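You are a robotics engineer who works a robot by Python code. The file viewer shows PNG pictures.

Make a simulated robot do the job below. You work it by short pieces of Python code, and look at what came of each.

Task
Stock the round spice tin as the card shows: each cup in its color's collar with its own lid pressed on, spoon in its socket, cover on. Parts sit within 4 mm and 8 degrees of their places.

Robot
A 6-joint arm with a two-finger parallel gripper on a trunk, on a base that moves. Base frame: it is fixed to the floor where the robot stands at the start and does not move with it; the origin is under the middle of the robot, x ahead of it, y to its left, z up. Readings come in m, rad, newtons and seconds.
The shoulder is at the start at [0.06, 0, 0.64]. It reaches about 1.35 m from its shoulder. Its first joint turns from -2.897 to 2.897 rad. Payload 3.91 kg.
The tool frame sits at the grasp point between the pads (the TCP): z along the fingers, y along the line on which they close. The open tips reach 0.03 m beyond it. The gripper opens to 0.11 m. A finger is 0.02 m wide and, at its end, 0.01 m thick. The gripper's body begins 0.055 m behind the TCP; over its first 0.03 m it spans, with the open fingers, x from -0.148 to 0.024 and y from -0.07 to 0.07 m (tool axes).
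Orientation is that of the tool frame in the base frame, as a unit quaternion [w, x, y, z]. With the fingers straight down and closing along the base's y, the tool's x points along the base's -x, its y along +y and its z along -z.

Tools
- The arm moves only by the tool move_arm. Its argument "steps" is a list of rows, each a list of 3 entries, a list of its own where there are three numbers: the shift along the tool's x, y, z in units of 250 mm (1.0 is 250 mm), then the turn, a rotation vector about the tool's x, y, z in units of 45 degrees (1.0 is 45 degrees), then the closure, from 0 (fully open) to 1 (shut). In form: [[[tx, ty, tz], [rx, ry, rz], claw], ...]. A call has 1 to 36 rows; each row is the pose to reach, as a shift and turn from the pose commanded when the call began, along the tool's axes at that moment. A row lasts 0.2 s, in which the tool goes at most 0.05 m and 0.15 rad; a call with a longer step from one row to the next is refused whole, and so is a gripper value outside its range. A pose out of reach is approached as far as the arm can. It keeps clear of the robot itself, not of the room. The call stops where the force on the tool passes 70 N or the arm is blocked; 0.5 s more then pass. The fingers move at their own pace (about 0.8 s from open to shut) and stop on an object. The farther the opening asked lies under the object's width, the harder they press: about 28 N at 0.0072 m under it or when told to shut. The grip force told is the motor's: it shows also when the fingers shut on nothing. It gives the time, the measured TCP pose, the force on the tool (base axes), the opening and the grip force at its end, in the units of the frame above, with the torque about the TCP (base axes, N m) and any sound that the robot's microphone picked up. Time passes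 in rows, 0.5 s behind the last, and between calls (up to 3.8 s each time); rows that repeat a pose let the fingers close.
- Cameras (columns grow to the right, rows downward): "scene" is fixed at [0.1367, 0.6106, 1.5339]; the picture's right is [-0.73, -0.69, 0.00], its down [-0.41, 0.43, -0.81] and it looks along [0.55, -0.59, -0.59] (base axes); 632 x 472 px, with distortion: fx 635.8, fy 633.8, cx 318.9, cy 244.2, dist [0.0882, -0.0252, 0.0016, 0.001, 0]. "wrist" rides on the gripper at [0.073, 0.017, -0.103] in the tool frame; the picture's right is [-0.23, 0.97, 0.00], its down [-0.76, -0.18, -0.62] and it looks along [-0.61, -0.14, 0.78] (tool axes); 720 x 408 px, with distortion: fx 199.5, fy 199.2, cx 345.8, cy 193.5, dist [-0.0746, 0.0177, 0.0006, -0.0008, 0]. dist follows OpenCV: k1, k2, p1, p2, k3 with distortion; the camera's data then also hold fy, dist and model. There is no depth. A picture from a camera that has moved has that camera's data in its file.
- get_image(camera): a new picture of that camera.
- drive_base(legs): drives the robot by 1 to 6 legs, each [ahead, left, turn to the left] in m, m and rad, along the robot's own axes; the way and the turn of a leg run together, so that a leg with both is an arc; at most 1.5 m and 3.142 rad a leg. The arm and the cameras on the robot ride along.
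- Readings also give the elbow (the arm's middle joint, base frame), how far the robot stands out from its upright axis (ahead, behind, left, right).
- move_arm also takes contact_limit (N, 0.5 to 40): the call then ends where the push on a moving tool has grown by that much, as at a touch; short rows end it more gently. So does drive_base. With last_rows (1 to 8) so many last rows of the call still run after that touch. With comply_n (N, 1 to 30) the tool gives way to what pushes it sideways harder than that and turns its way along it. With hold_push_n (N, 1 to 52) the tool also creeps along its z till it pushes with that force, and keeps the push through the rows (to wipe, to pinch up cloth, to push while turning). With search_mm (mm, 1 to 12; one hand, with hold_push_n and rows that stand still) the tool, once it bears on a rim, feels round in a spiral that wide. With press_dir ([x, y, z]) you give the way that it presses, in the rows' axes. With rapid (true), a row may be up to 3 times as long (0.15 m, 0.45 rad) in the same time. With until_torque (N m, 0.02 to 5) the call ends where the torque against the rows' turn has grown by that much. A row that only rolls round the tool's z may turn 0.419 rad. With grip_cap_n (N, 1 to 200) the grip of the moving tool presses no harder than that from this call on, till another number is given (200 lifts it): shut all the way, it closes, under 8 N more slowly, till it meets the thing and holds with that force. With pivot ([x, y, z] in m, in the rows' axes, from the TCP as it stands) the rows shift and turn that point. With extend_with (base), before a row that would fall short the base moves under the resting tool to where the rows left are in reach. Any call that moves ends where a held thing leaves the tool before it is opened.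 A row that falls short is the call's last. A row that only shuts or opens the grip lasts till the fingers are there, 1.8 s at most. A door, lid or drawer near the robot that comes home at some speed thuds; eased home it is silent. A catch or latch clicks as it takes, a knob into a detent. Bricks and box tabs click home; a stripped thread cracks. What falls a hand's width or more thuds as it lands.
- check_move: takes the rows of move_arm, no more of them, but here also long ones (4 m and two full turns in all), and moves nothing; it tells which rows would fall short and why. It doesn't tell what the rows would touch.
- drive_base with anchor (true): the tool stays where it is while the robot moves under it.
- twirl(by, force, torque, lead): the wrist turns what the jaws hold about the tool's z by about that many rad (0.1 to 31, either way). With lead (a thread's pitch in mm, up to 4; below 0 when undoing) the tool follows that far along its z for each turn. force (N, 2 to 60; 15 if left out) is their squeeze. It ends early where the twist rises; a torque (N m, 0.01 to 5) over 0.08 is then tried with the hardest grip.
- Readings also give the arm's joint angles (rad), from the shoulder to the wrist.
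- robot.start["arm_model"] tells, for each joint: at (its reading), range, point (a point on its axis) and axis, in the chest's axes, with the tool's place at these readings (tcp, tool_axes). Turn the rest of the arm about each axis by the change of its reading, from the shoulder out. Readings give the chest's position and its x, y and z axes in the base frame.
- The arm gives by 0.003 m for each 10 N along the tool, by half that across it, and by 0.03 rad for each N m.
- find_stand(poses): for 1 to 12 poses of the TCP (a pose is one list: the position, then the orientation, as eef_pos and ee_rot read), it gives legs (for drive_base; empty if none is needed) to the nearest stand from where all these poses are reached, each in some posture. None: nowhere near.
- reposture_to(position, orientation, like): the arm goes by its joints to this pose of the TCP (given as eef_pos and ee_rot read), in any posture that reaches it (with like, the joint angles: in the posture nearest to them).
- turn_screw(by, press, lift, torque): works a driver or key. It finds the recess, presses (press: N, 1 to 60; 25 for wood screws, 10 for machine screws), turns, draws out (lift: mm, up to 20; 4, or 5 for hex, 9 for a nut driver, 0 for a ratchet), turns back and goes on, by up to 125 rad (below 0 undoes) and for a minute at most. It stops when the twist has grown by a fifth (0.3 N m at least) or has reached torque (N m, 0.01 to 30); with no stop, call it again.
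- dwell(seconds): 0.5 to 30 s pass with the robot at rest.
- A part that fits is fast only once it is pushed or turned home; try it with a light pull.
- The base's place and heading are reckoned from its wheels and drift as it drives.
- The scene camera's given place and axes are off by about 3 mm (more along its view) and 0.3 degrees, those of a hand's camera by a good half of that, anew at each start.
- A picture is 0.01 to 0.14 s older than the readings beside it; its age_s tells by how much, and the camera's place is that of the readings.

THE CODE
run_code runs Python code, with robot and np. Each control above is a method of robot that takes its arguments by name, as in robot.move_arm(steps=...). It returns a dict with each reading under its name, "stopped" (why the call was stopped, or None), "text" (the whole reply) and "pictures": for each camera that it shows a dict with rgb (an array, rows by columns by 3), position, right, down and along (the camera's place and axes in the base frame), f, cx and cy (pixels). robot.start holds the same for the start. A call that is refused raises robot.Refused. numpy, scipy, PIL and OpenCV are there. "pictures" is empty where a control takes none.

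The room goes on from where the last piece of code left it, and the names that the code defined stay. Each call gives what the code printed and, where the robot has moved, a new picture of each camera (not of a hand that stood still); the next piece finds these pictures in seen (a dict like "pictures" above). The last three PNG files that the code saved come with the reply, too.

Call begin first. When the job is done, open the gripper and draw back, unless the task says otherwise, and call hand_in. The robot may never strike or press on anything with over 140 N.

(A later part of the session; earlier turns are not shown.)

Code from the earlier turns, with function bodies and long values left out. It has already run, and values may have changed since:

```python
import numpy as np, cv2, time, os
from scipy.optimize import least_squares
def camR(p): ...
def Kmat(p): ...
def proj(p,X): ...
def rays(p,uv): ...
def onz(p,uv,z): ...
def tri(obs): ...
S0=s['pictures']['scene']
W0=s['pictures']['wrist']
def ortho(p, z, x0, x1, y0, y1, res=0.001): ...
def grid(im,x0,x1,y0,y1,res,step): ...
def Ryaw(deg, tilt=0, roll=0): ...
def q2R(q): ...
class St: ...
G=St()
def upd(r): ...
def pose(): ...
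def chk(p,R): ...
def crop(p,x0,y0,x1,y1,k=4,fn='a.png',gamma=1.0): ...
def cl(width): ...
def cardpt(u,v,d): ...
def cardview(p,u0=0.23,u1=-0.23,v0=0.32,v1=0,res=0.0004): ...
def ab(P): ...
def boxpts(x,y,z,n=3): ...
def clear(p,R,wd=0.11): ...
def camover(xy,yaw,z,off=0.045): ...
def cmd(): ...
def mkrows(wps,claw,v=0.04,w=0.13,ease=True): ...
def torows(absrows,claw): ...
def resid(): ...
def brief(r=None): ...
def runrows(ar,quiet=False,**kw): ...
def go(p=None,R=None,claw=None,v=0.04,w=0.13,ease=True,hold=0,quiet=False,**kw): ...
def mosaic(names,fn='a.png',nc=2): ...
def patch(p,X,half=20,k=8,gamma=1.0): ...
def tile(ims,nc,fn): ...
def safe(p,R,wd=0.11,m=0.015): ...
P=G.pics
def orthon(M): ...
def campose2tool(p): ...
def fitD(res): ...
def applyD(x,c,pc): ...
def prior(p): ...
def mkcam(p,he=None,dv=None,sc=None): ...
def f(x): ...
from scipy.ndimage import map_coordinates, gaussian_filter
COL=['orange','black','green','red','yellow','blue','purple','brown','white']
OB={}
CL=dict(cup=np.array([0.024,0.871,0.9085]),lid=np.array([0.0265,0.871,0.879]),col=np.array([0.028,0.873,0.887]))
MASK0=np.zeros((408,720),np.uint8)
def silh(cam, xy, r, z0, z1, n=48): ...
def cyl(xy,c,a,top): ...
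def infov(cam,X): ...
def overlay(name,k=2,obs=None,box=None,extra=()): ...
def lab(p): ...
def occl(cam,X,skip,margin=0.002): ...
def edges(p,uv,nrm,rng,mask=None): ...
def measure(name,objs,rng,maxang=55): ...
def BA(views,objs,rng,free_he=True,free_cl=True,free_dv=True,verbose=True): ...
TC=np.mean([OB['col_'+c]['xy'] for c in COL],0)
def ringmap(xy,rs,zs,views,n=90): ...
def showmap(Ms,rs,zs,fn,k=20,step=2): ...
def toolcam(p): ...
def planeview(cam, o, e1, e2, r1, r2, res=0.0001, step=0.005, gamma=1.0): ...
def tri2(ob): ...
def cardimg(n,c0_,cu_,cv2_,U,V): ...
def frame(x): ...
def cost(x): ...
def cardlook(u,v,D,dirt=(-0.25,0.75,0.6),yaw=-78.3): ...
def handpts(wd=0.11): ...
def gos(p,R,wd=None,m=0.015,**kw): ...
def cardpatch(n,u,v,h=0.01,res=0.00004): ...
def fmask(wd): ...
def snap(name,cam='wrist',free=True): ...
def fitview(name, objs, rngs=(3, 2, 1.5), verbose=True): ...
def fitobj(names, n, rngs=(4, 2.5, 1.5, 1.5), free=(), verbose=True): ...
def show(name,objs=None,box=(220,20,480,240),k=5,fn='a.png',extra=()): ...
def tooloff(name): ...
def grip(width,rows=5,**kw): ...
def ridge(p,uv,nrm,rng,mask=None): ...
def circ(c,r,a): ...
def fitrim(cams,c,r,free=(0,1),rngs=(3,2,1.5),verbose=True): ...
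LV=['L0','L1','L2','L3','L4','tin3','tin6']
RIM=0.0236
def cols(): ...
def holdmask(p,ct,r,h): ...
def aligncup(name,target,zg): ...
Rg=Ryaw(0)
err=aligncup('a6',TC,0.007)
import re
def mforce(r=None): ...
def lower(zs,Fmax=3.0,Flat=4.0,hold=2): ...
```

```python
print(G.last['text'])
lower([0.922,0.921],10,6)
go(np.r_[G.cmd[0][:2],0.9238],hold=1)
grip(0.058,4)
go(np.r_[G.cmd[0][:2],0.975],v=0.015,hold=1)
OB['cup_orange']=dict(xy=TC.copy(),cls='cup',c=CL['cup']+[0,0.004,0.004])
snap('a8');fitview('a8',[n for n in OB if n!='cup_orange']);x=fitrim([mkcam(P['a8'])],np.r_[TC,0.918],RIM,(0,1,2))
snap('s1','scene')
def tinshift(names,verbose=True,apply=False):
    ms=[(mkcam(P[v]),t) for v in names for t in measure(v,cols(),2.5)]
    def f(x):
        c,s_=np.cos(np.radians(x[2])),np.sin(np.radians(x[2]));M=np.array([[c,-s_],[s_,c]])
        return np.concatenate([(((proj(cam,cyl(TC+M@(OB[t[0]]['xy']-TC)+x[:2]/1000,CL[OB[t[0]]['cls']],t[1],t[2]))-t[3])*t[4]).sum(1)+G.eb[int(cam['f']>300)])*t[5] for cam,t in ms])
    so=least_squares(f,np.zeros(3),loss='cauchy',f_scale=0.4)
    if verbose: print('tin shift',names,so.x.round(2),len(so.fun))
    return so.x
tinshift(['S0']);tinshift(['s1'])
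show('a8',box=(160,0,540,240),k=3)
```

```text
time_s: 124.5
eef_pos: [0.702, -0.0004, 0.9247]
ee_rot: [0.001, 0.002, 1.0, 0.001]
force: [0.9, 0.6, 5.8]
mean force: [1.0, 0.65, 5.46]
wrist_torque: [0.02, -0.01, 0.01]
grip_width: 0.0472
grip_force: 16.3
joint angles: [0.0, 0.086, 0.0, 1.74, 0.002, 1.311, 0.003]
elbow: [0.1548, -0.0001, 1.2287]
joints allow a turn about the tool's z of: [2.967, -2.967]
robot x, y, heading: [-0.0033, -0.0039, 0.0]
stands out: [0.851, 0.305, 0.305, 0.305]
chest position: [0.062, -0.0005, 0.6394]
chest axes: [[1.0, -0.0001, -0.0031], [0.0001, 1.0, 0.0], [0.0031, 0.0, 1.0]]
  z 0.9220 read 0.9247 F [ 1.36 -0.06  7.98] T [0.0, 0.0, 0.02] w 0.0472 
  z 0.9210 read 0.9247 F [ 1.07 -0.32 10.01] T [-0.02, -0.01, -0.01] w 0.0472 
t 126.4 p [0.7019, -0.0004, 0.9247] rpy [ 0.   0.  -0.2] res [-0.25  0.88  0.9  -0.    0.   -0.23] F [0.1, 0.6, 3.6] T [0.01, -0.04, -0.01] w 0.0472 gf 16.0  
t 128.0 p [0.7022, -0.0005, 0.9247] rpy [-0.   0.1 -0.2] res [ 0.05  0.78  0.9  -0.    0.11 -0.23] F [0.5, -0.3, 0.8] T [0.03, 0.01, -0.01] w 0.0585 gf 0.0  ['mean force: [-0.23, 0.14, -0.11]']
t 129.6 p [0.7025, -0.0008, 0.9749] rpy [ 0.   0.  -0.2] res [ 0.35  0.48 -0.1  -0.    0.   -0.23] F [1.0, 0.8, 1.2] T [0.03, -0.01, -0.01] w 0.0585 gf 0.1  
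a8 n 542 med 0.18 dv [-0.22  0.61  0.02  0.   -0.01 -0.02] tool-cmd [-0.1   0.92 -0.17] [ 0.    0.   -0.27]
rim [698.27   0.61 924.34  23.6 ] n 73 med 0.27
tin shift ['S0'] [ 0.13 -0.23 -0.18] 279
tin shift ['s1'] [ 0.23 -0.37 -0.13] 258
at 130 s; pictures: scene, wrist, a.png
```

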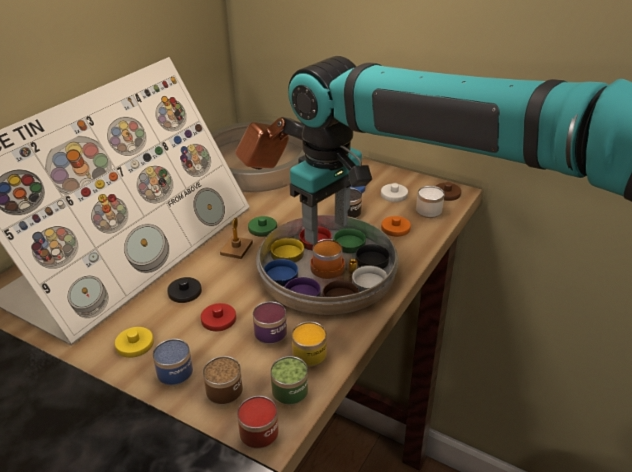

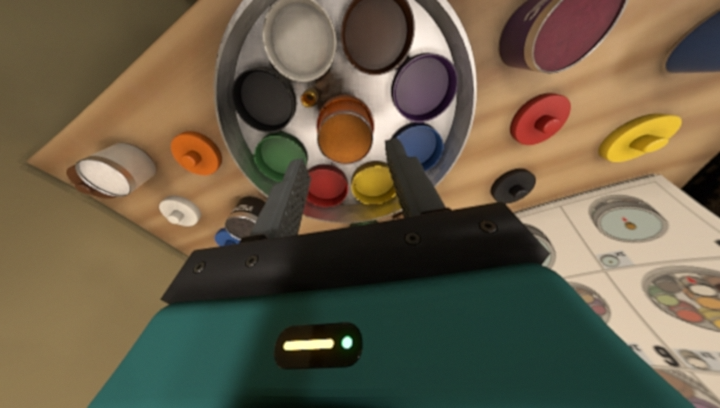

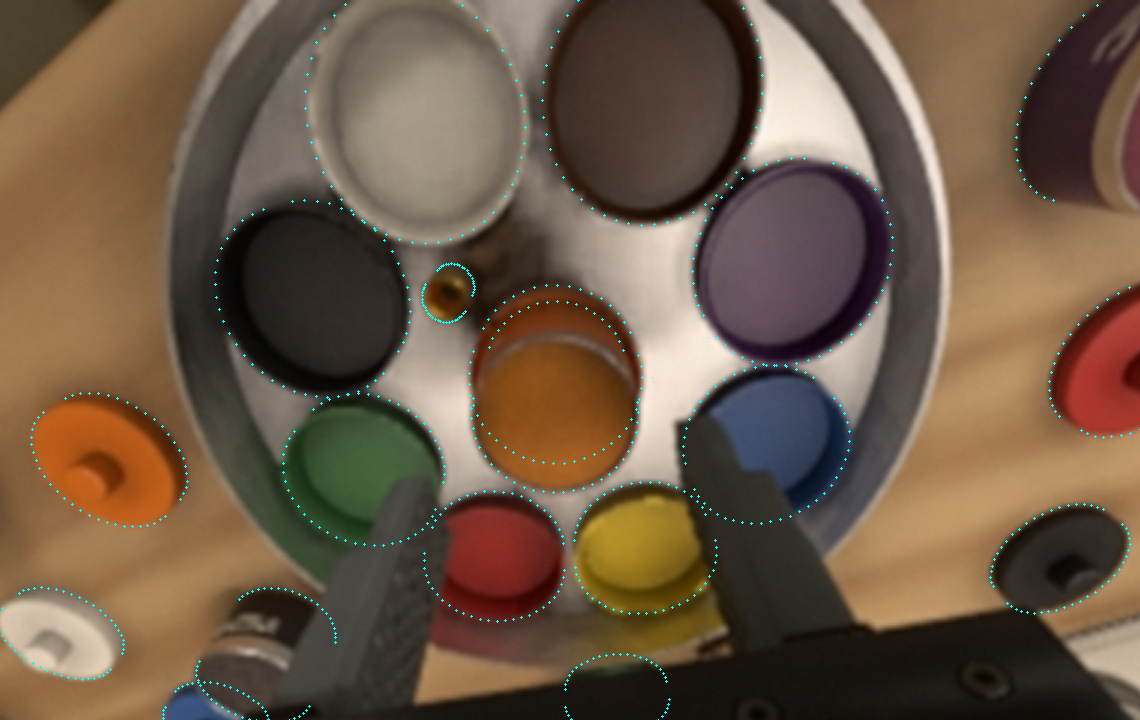

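```python
go(np.r_[G.cmd[0][:2],1.0],quiet=True)
sp=np.array([0.8465,0.0625])
gos([0.79,0.035,0.985],Ryaw(28-14,0),claw=cl(0.07),hold=1,m=0.01) if safe(np.array([0.79,0.035,0.985]),Ryaw(14),0.07) else None
snap('b1');fitview('b1',list(OB))
gos([0.80,0.04,0.99],Ryaw(-62),quiet=True)
gos([0.862,0.03,0.985],Ryaw(-62),hold=1);snap('b2');fitview('b2',list(OB))
gos(np.r_[sp,0.985],Ryaw(-62),claw=cl(0.03),hold=1);snap('b3');fitview('b3',list(OB))
for n in ['a4','card4','card6']: 
    P[n].setdefault('mask',fmask(0.004));fitview(n,[o for o in OB if o!='cup_orange'],verbose=False)
tile([patch(mkcam(P[n]),np.r_[sp,0.915],45,4,0.8) for n in ['b1','b2','b3','a1','a2','a4','card4','card6']],4,'a.png')
```

```text
t 131.5 p [0.7904, 0.0369, 0.9869] rpy [ 0.2 -0.  13.9] res [ 0.4   1.9   1.9   0.23  0.03 -0.11] F [-0.3, -0.8, 0.5] T [0.01, -0.01, -0.03] w 0.0703 gf 0.0  
b1 n 505 med 0.18 dv [-0.13  0.31  0.67  0.02 -0.03 -0.03] tool-cmd [-0.03  0.88  1.35] [ 0.17  0.02 -0.15]
t 136.3 p [0.8615, 0.03, 0.9865] rpy [ -0.1   0.2 -61.8] res [-0.5   0.    1.5   0.12  0.2   0.25] F [0.4, 0.5, 0.4] T [0.0, 0.0, -0.01] w 0.0703 gf 0.2  
b2 n 330 med 0.2 dv [-0.42 -0.49  0.12 -0.02  0.02 -0.  ] tool-cmd [-0.55 -0.46  0.54] [0.03 0.15 0.16]
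t 137.1 p [0.8469, 0.0614, 0.986] rpy [ -0.2   0.  -62.3] res [ 0.4  -1.1   1.   -0.04  0.16 -0.26] F [0.9, 0.9, -0.4] T [-0.05, -0.04, -0.01] w 0.0305 gf 0.0  
b3 n 331 med 0.23 dv [-0.54 -0.14  0.47 -0.01  0.03 -0.05] tool-cmd [-0.6  -0.29  0.94] [-0.12  0.09 -0.25]
at 137 s; pictures: scene, wrist, a.png
```

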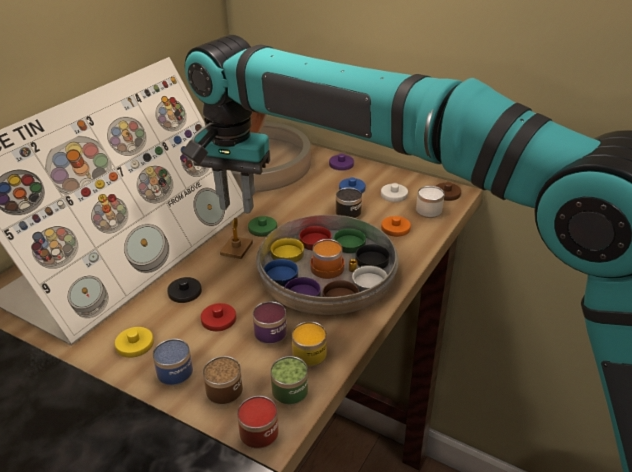

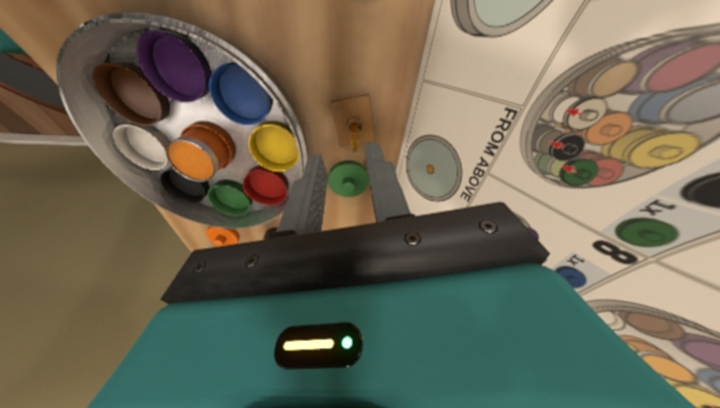

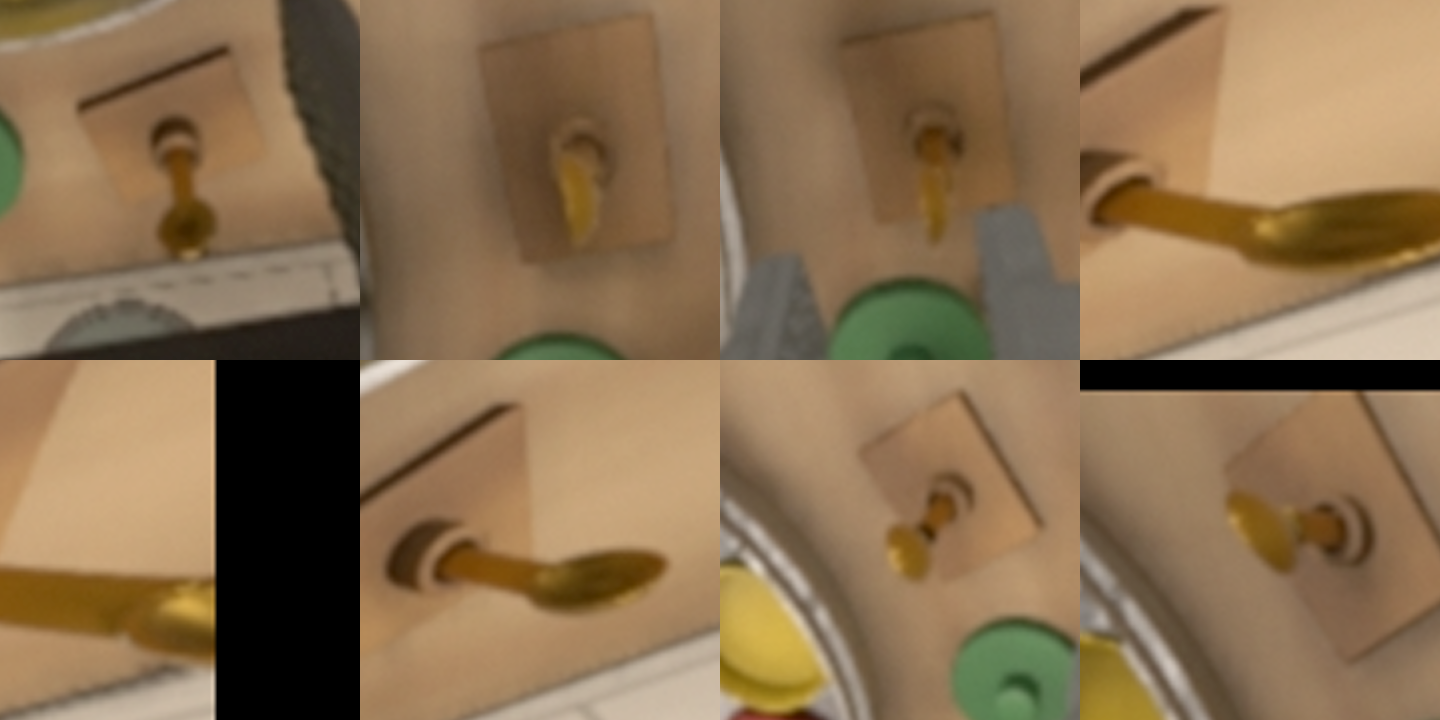

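```python
OB['stand']=dict(xy=sp.copy(),cls='sock',c=np.array([0.0078,0.8785,0.893]))
fitobj(['tin1','tin4','tin5','tin6','tin7','d1','R2','a1','a4','b1','S0'],'stand',(3,2,1.5),free=('r','z'))
sp=OB['stand']['xy'].copy()
al=np.radians(29);nb=np.array([np.cos(al),np.sin(al),0]);hb=np.array([np.sin(al),-np.cos(al),0])
ims=[planeview(mkcam(P[n]),np.r_[sp,0.874],hb,[0,0,-1],(-0.015,0.015),(-0.075,-0.005),0.00015,gamma=0.8) for n in ['tin4','tin7','b1','R2','a1','a4','card6']]
tile(ims,7,'a.png')
ims=[planeview(mkcam(P[n]),np.r_[sp,0.874],nb,[0,0,-1],(-0.015,0.015),(-0.075,-0.005),0.00015,gamma=0.8) for n in ['S0','b3','L5','a1','R2','L1','card4']]
tile(ims,7,'b.png')
ims=[planeview(mkcam(P[n]),np.r_[sp,z],hb,-nb,(-0.03,0.03),(-0.03,0.03),0.00013,gamma=0.8) for n,z in [('b2',0.8785),('b3',0.8785),('b2',0.930)]]
tile(ims,3,'c.png')
```

```text
stand xy [0.8448 0.062 ] moved [-1.65 -0.48] n 269 med 0.35 [0.0081 0.8764 0.8909]
at 137 s; pictures: a.png, b.png, c.png
```

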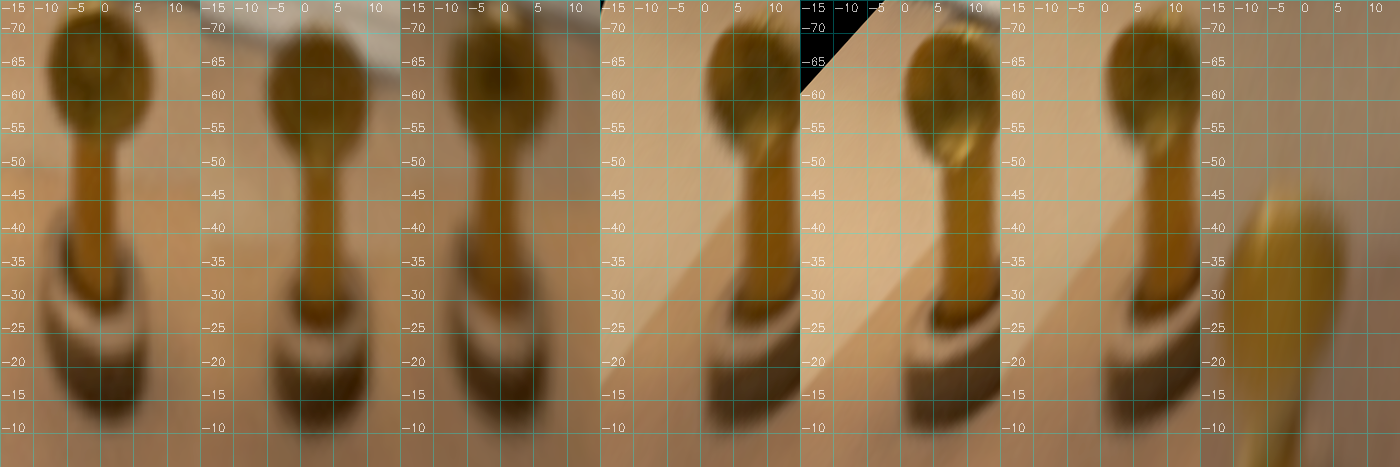

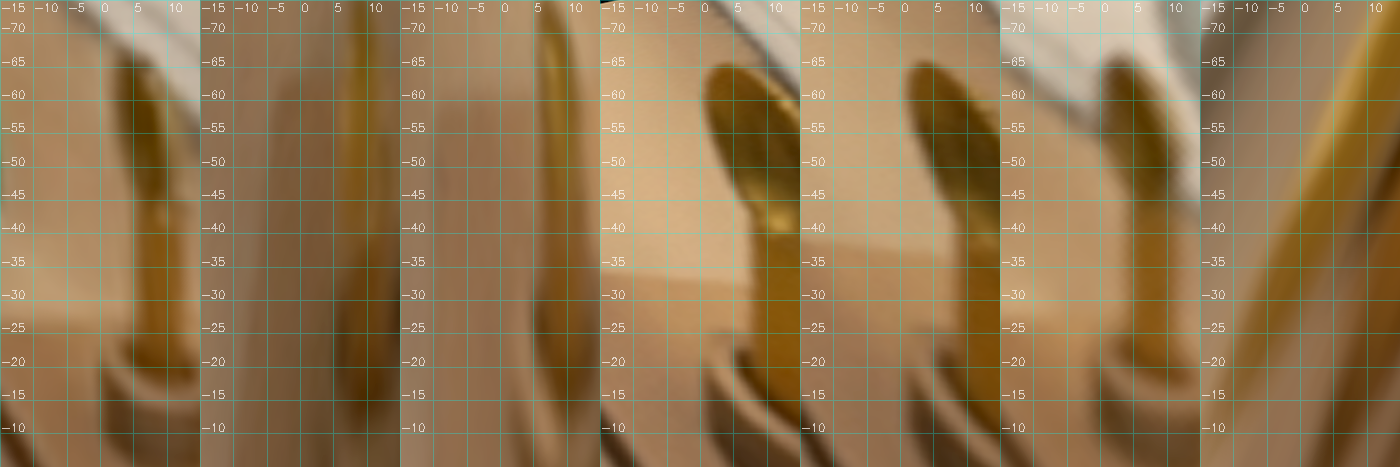

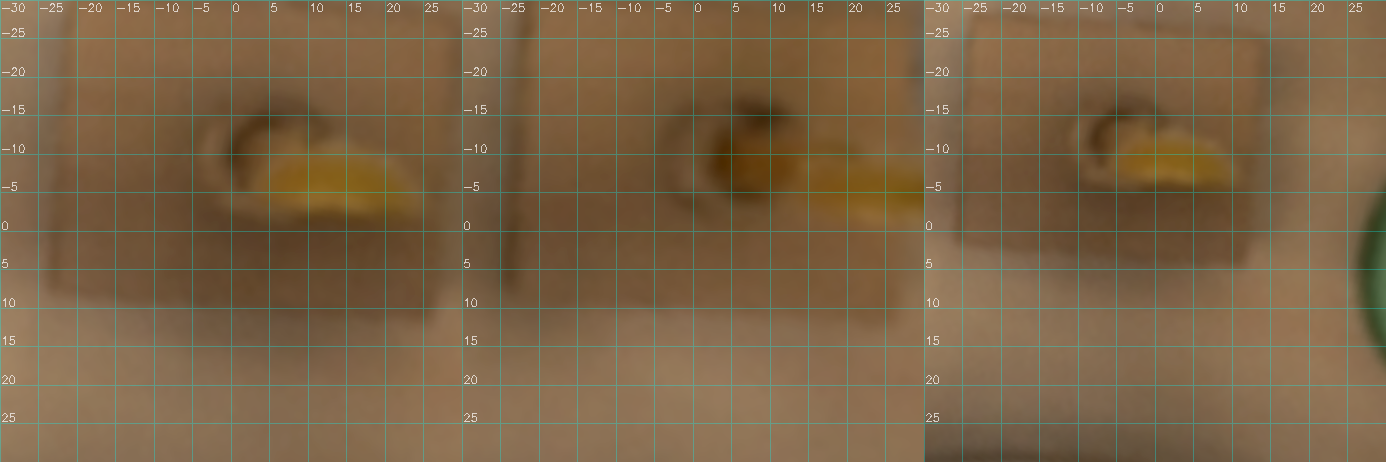

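```python
sp=sp+0.009*nb[:2]+0.0025*hb[:2]
OB['stand']=dict(xy=sp.copy(),cls='sock',c=np.array([0.0078,0.8785,0.893]))
fitobj(['tin1','tin4','tin5','tin6','tin7','d1','R2','a1','a4','b1','S0'],'stand',(2,1.5,1.5),free=('r','z'))
al=np.radians(25.5);nb=np.array([np.cos(al),np.sin(al),0]);hb=np.array([np.sin(al),-np.cos(al),0])
sp=OB['stand']['xy'].copy()
ims=[planeview(mkcam(P[n]),np.r_[sp,0.874],hb,[0,0,-1],(-0.015,0.015),(-0.075,-0.005),0.00015,gamma=0.8) for n in ['tin4','tin7','b1','R2','a1','a4','card6']]
ims+=[planeview(mkcam(P[n]),np.r_[sp,0.874],nb,[0,0,-1],(-0.015,0.015),(-0.075,-0.005),0.00015,gamma=0.8) for n in ['S0','b3','L5','a1','R2','L1','s1']]
tile(ims,7,'a.png')
ims=[planeview(mkcam(P[n]),np.r_[sp,z],hb,-nb,(-0.03,0.03),(-0.03,0.03),0.00013,gamma=0.8) for n,z in [('b2',0.8785),('b3',0.93),('b2',0.930)]]
tile(ims,3,'c.png')
```

```text
stand xy [0.8548 0.0647] moved [0.84 0.54] n 432 med 0.22 [0.0068 0.8797 0.8942]
at 137 s; pictures: a.png, c.png
```

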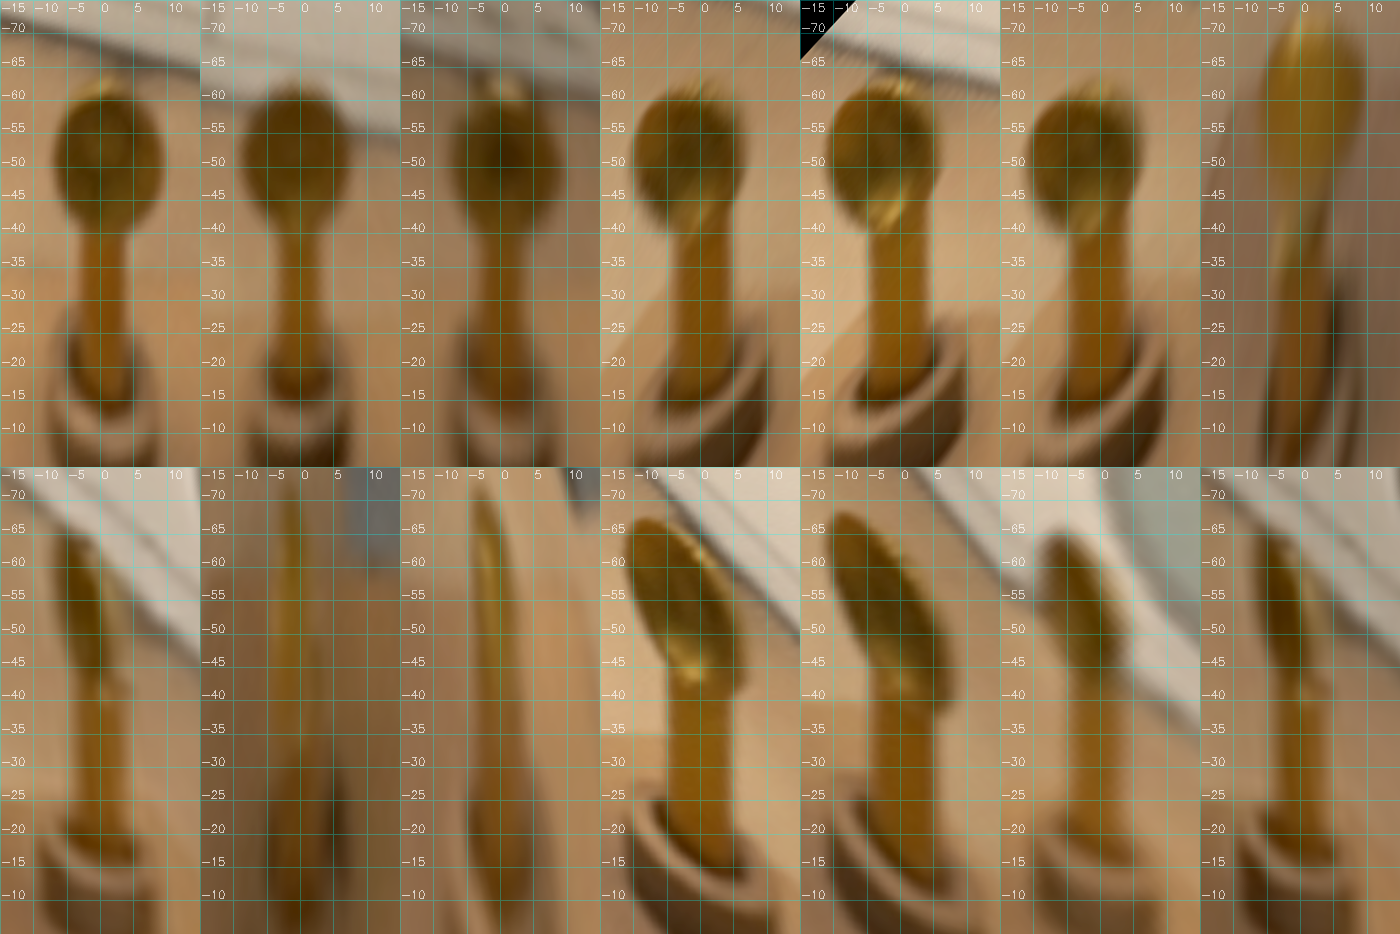

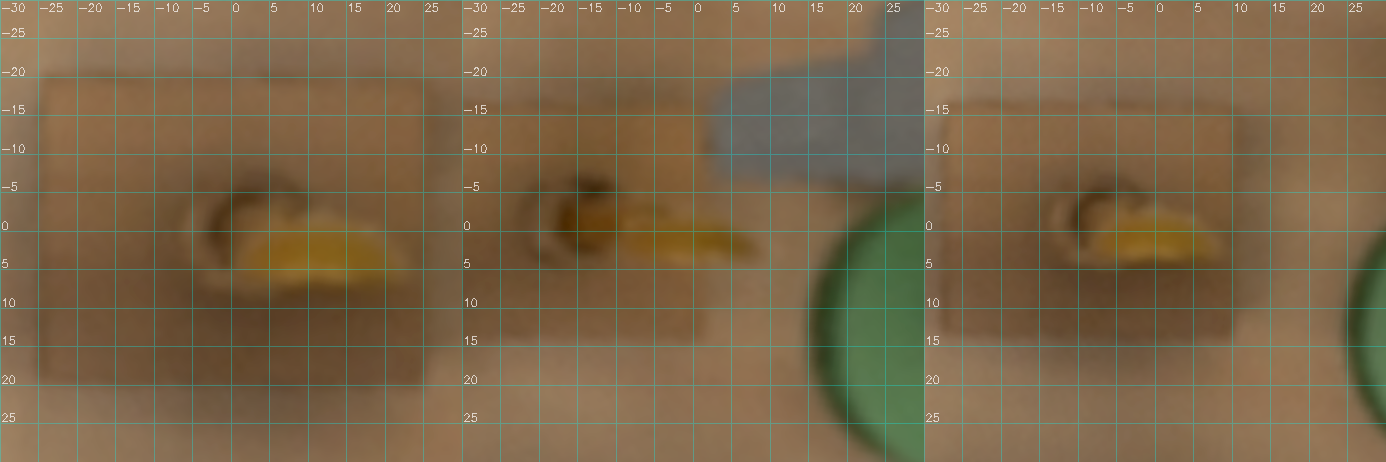

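```python
Rs=Ryaw(25.5-90);print(clear(np.r_[sp,0.933],Rs,0.02))
off=tooloff('b3')
gos(np.r_[sp,0.97]-off,Rs,claw=cl(0.022),v=0.01,hold=1)
snap('b4');fitview('b4',[n for n in OB if n!='stand']);off=tooloff('b4')
gos(np.r_[sp,0.934]-off,Rs,v=0.008,hold=1)
snap('b5');fitview('b5',[n for n in OB if n!='stand']);t,R=mkcam(P['b5'])['tool'];print('spoon in tool',(R.T@(np.r_[sp,0.925]-t)*1000).round(2))
ax=np.c_[np.tile(sp,(12,1)),np.linspace(0.8785,0.936,12)]
show('b5',['stand'],(290,90,410,210),8,extra=[ax])
```

```text
{'fing': (0.04, 0.392, 0.031), 'body': (0.036, 0.365, 0.111), 'copper': (0.042, 0.237, 0.116), 'cam': (0.093, 0.46, 0.146), 'wrist': (0.103, 0.33, 0.186)}
t 138.1 p [0.8563, 0.0643, 0.9696] rpy [ -0.    0.3 -64.4] res [ 0.93 -0.74  0.54  0.22  0.13  0.08] F [-0.1, 1.2, -0.4] T [-0.04, -0.02, 0.0] w 0.0224 gf 0.0  
b4 n 256 med 0.21 dv [-0.44  0.14  0.06  0.01  0.01 -0.03] tool-cmd [0.   0.19 0.06] [ 0.15  0.11 -0.  ]
t 139.9 p [0.8558, 0.0654, 0.9347] rpy [  0.1   0.2 -64.4] res [ 1.03  0.84  0.76  0.25 -0.03  0.08] F [0.0, -0.7, 0.0] T [-0.01, 0.01, -0.01] w 0.0224 gf 0.0  
b5 n 152 med 0.25 dv [-0.07 -0.02  0.   -0.    0.02 -0.01] tool-cmd [0.34 0.38 0.29] [0.18 0.   0.02]
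spoon in tool [-0.05 -0.4   9.23]
at 140 s; pictures: scene, wrist, a.png
```

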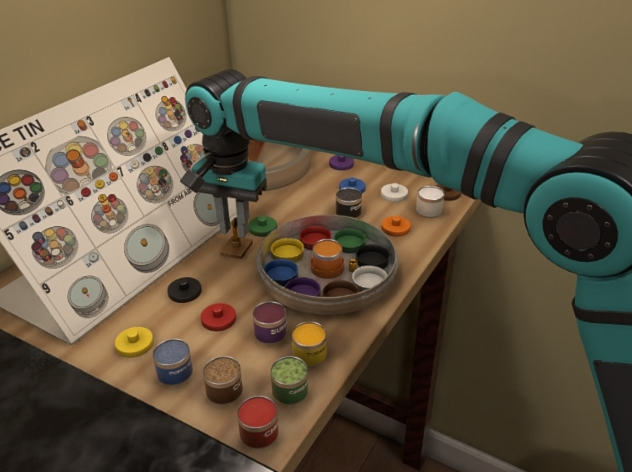

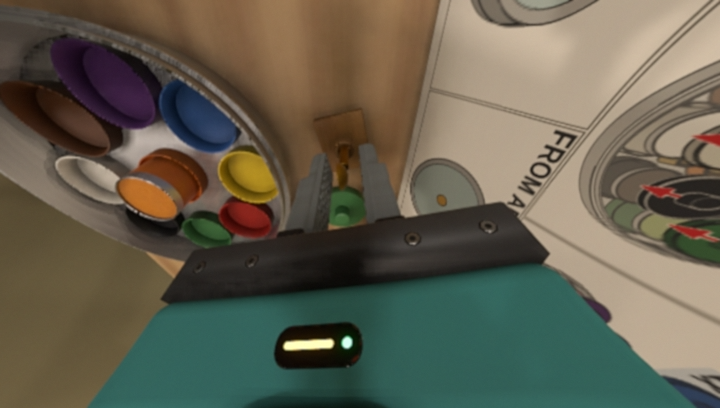

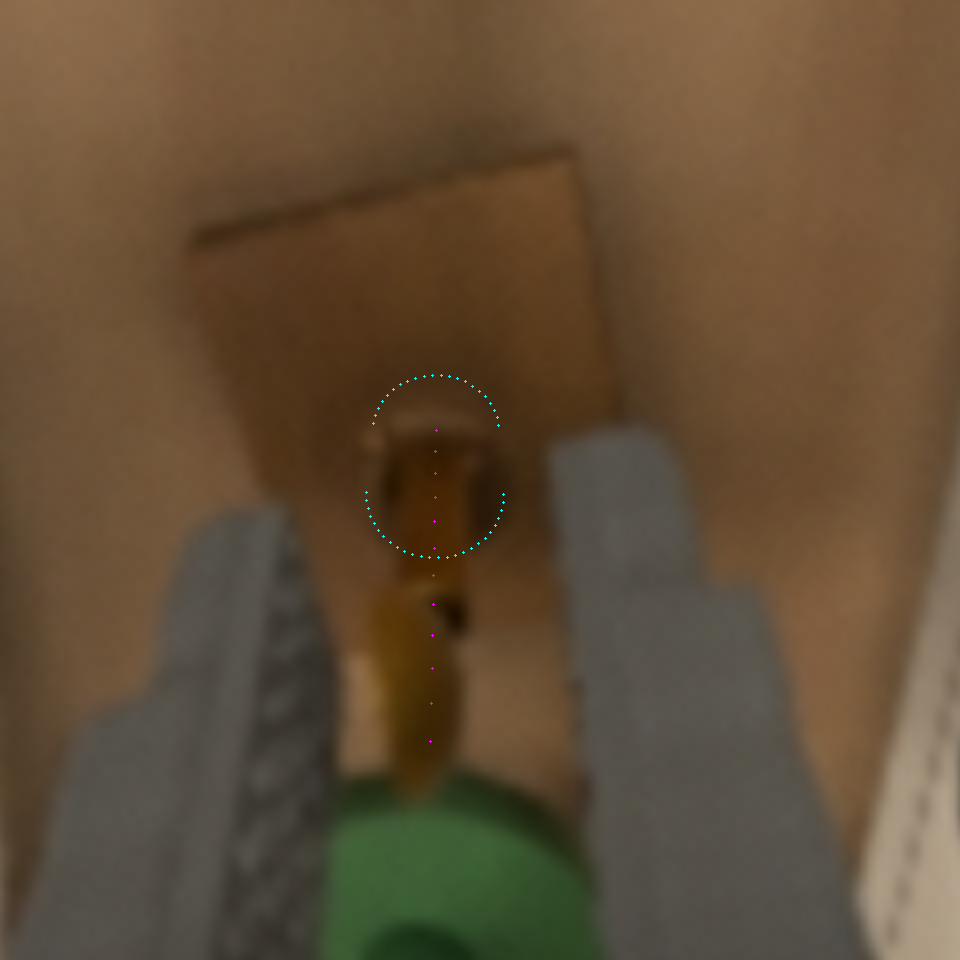

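```python
go(G.cmd[0]+G.cmd[1]@np.array([0,-0.0006,0]),quiet=True)
grip(0.012,3,quiet=True);grip(0.0075,3,quiet=True);grip(0.002,4)
snap('b6')
zp=G.cmd[0][2]
go(G.cmd[0]+[0,0,0.008],v=0.004,hold=2)
go(G.cmd[0]+[0,0,0.017],v=0.006,hold=2)
go(G.cmd[0]+[0,0,0.035],v=0.015,hold=1)
snap('b7');snap('s2','scene')
def toolpatch(n,k=8,box=(300,100,390,210),pts=None,gamma=0.7):
    p=P[n];im=cv2.resize(p['rgb'],None,fx=k,fy=k,interpolation=cv2.INTER_CUBIC);im=(255*(im/255.)**gamma).astype(np.uint8)
    if pts is not None:
        for u,v in proj(toolcam(p),pts): cv2.circle(im,(int(round((u+.5)*k-.5)),int(round((v+.5)*k-.5))),1,(0,255,255),-1)
    return im[box[1]*k:box[3]*k,box[0]*k:box[2]*k]
a=np.arange(24)*np.pi/12
pts=np.vstack([circ([0,0.0004,0.0557],0.003,a),np.c_[np.zeros(12),np.full(12,0.0004),np.linspace(0,0.0557,12)]])
tile([toolpatch('b6',pts=pts),toolpatch('b7',pts=pts)],2,'a.png')
```

```text
t 143.8 p [0.8537, 0.0646, 0.9357] rpy [  0.   -0.3 -64.4] res [-0.53  0.3   1.76 -0.22 -0.13  0.08] F [-0.4, 0.4, 1.3] T [0.04, 0.01, 0.01] w 0.0057 gf 28.2  ['mean force: [-0.01, 0.26, 1.13]']
t 144.9 p [0.8545, 0.065, 0.9423] rpy [ -0.   -0.4 -64.4] res [ 0.27  0.7   0.36 -0.38 -0.17  0.08] F [-0.2, 0.4, 0.4] T [-0.02, 0.0, 0.02] w 0.0057 gf 27.5  ['mean force: [-0.03, -0.38, -0.04]']
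t 146.4 p [0.8545, 0.0655, 0.9596] rpy [ -0.   -0.4 -64.4] res [ 0.27  1.2   0.66 -0.38 -0.17  0.08] F [-0.2, -0.4, 0.1] T [0.04, 0.02, 0.01] w 0.0057 gf 27.8  ['mean force: [0.04, -0.13, -0.06]']
t 147.7 p [0.855, 0.0652, 0.9938] rpy [ -0.   -0.2 -64.4] res [ 0.77  0.9  -0.14 -0.16 -0.04  0.08] F [-0.3, -0.2, 0.1] T [-0.03, 0.01, 0.02] w 0.0057 gf 28.2
at 148 s; pictures: scene, wrist, a.png
```

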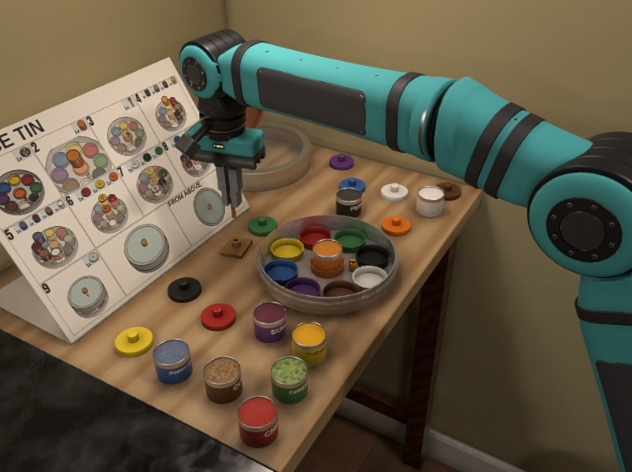

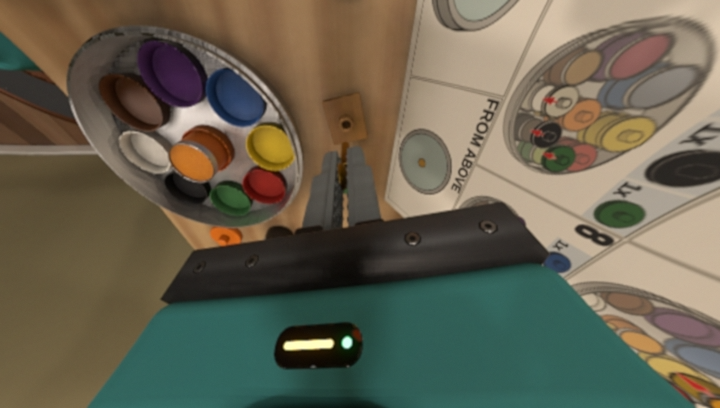

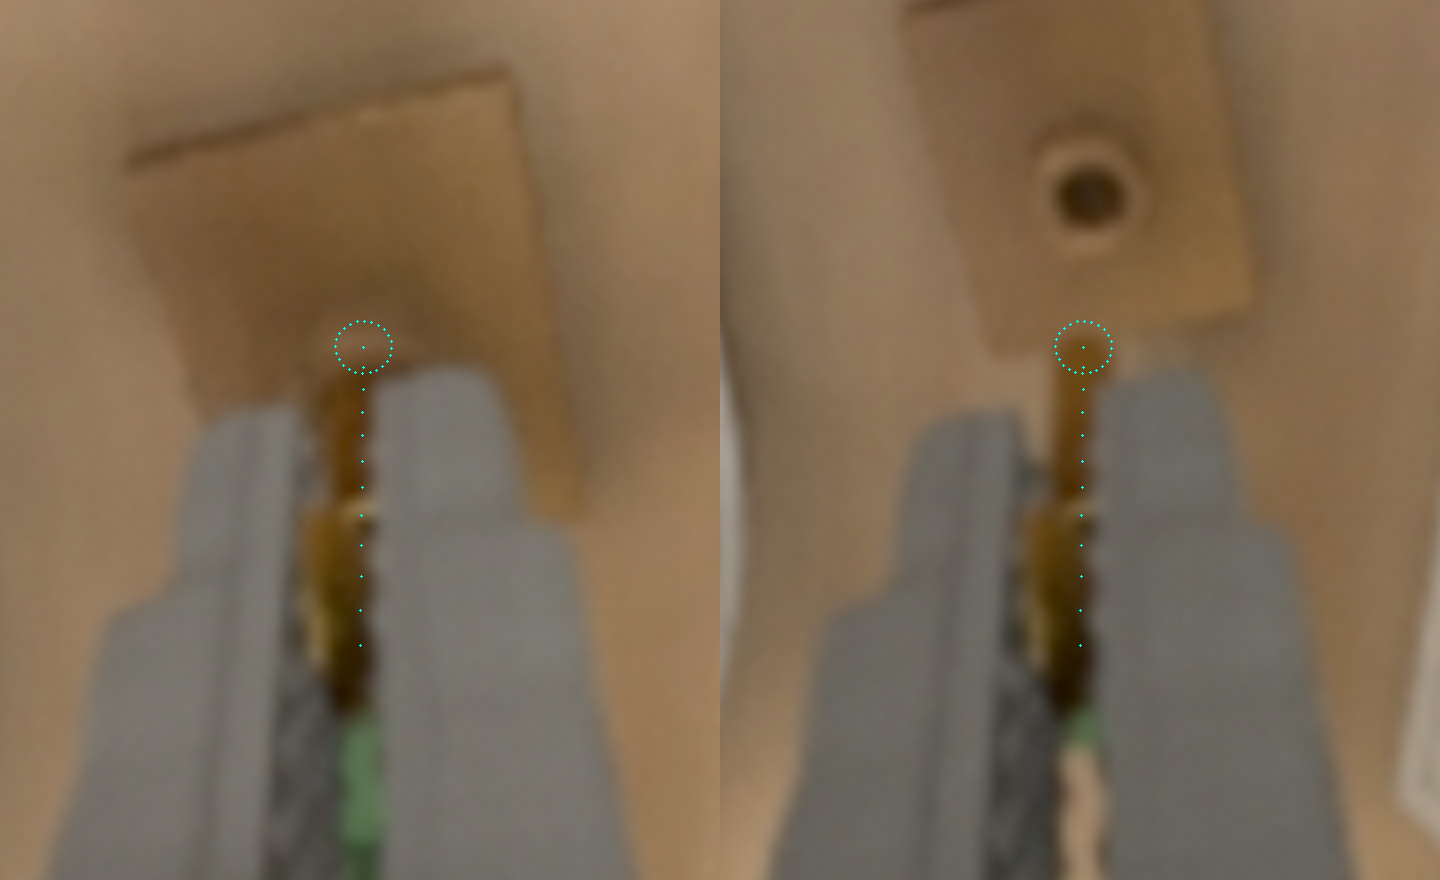

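```python
del OB['stand']
gos([0.74,0.06,1.03],G.cmd[1],quiet=True)
pos=np.array([0.60,0.03,1.05]);d=pos-S0['position'];az=np.degrees(np.arctan2(d[1],d[0]));print(az)
gos(pos,Ryaw(az+90),hold=1);snap('s3','scene');snap('b8')
def scenetool(n,axis,res=0.0001):
    p=P[n];t,R=p['cmd']
    return planeview(mkcam(p),t,R[:,axis],R[:,2],(-0.025,0.025),(-0.02,0.07),res,gamma=0.7)
gos(pos,Ryaw(az),hold=1);snap('s4','scene');snap('b9')
tile([scenetool('s3',0),scenetool('s4',1)],2,'a.png')
tile([toolpatch('b8',pts=pts),toolpatch('b9',pts=pts)],2,'b.png')
```

```text
-51.41126632766259
t 153.8 p [0.5999, 0.0292, 1.0508] rpy [-0.1  0.  38.4] res [-0.1  -0.8   0.8  -0.11 -0.04 -0.16] F [-0.1, -0.4, -0.5] T [-0.01, 0.01, 0.03] w 0.0057 gf 28.1  
t 157.9 p [0.5988, 0.0307, 1.0495] rpy [ -0.1   0.2 -51.3] res [-1.2   0.7  -0.5   0.1   0.21  0.13] F [-0.3, -0.2, -0.5] T [-0.02, 0.0, 0.02] w 0.0057 gf 28.9
at 158 s; pictures: scene, wrist, a.png, b.png
```

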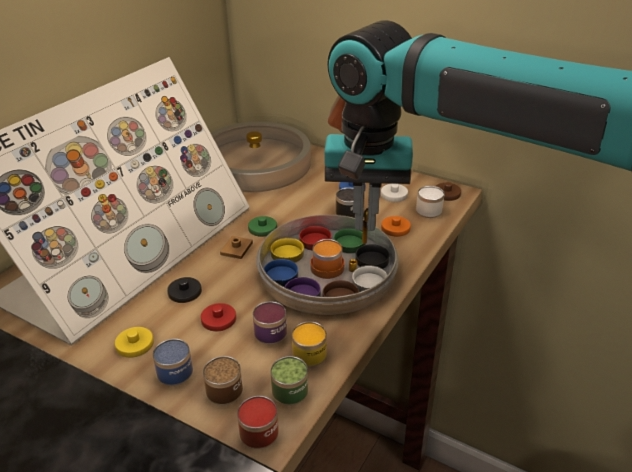

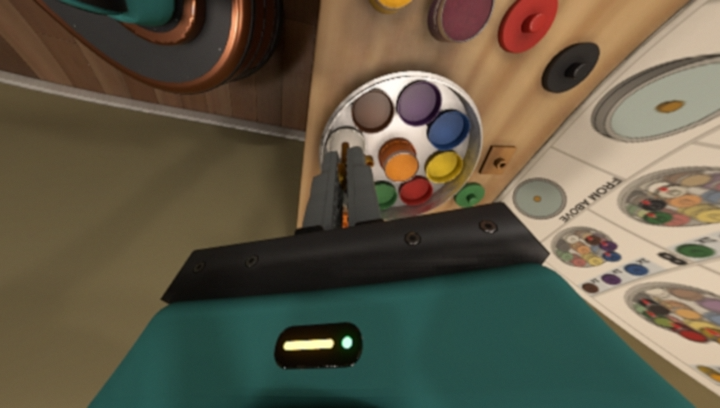

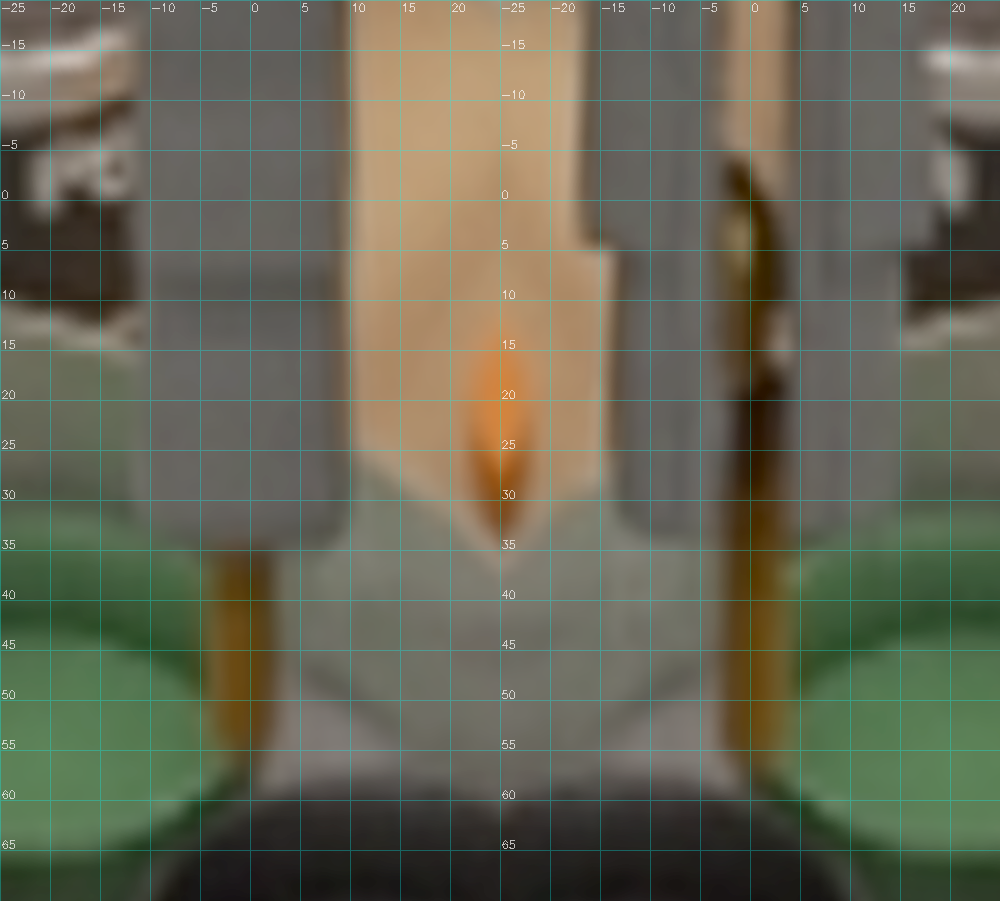

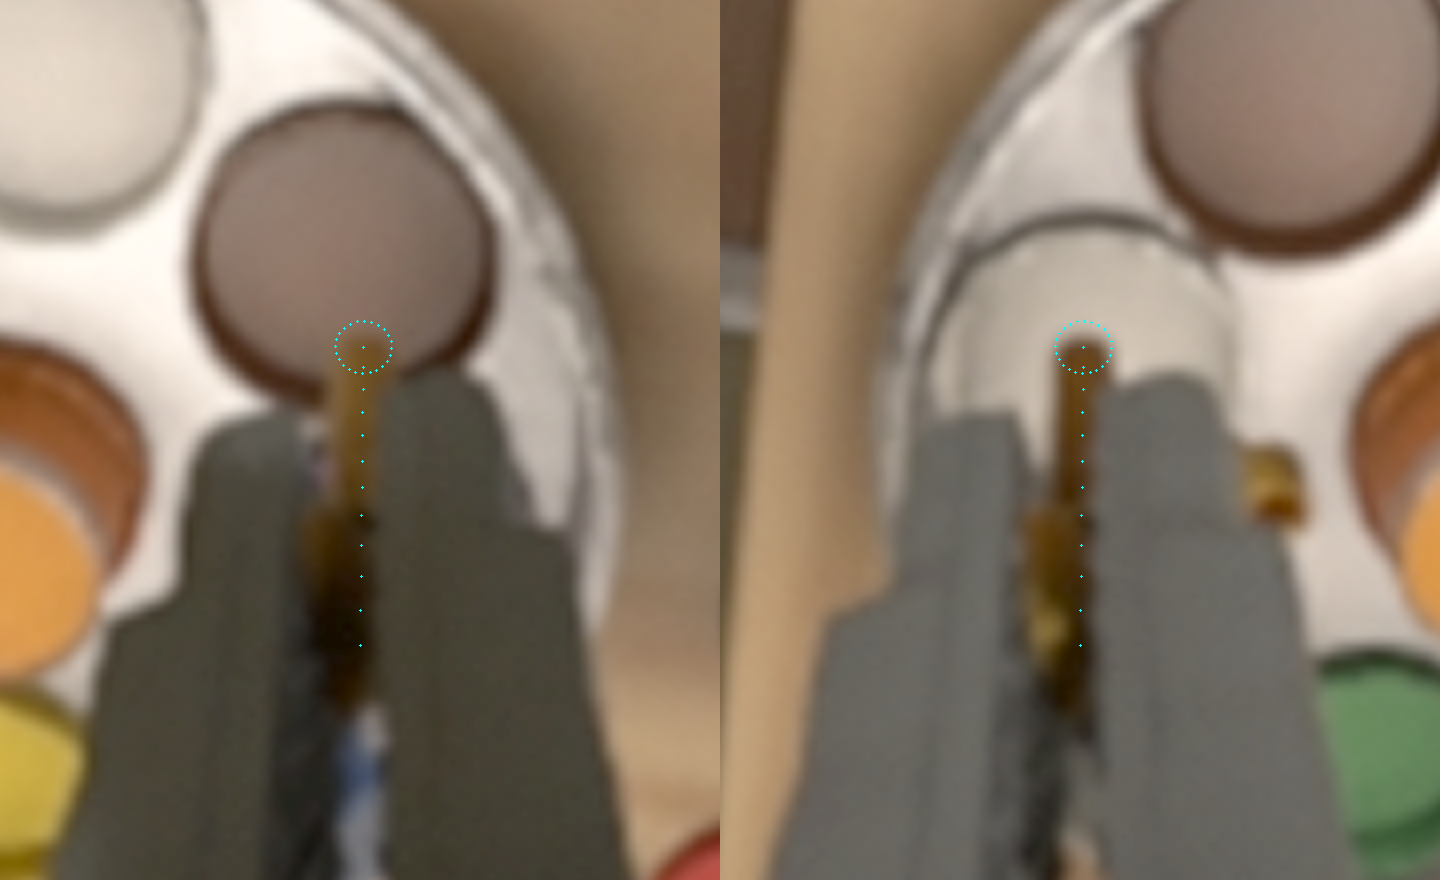

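```python
SK=OB['socket']['xy'];tipT=np.array([0.0002,0.0004,0.056]);Rs=Ryaw(13.05-90)
gos(np.r_[SK,1.0],Rs,v=0.025,quiet=True)
go(np.r_[SK,0.962]-np.r_[(Rs@tipT)[:2],0],Rs,v=0.012,hold=1)
def tiperr(name):
    p=snap(name);p['mask']=holdmask(p,np.array([0,0,0.02]),0.004,0.036);fitview(name,list(OB));t,R=mkcam(p)['tool'];W=t+R@tipT;err=W[:2]-SK
    print('tip',W,'err',(err*1000).round(2));return err
err=tiperr('b10')
go(G.cmd[0]-np.r_[err*0.7,0.008],v=0.004,hold=1)
err=tiperr('b11');show('b11',None,(280,80,420,210),7)
```

```text
t 160.9 p [0.6652, -0.0239, 0.9632] rpy [ -0.1  -0.2 -76.6] res [-0.03  0.85  1.2  -0.25  0.05  0.35] F [-0.6, 1.2, -0.7] T [0.0, -0.02, 0.01] w 0.0057 gf 28.1  
b10 n 371 med 0.22 dv [-0.6   0.83 -0.33  0.02 -0.03  0.02] tool-cmd [-0.68  1.13  0.1 ] [-0.27 -0.03  0.27]
tip [ 0.6649 -0.0236  0.9061] err [-0.66  0.87]
t 161.9 p [0.6659, -0.0243, 0.9542] rpy [ -0.   -0.3 -76.6] res [ 0.21  1.06  0.2  -0.32 -0.04  0.35] F [-0.9, -1.4, 0.1] T [-0.04, -0.01, 0.0] w 0.0057 gf 28.0  
b11 n 357 med 0.22 dv [-0.57  0.65  0.21  0.02 -0.05  0.02] tool-cmd [-0.67  0.94  0.32] [-0.26 -0.11  0.29]
tip [ 0.6655 -0.0244  0.8983] err [-0.1   0.08]
at 162 s; pictures: scene, wrist, a.png
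```

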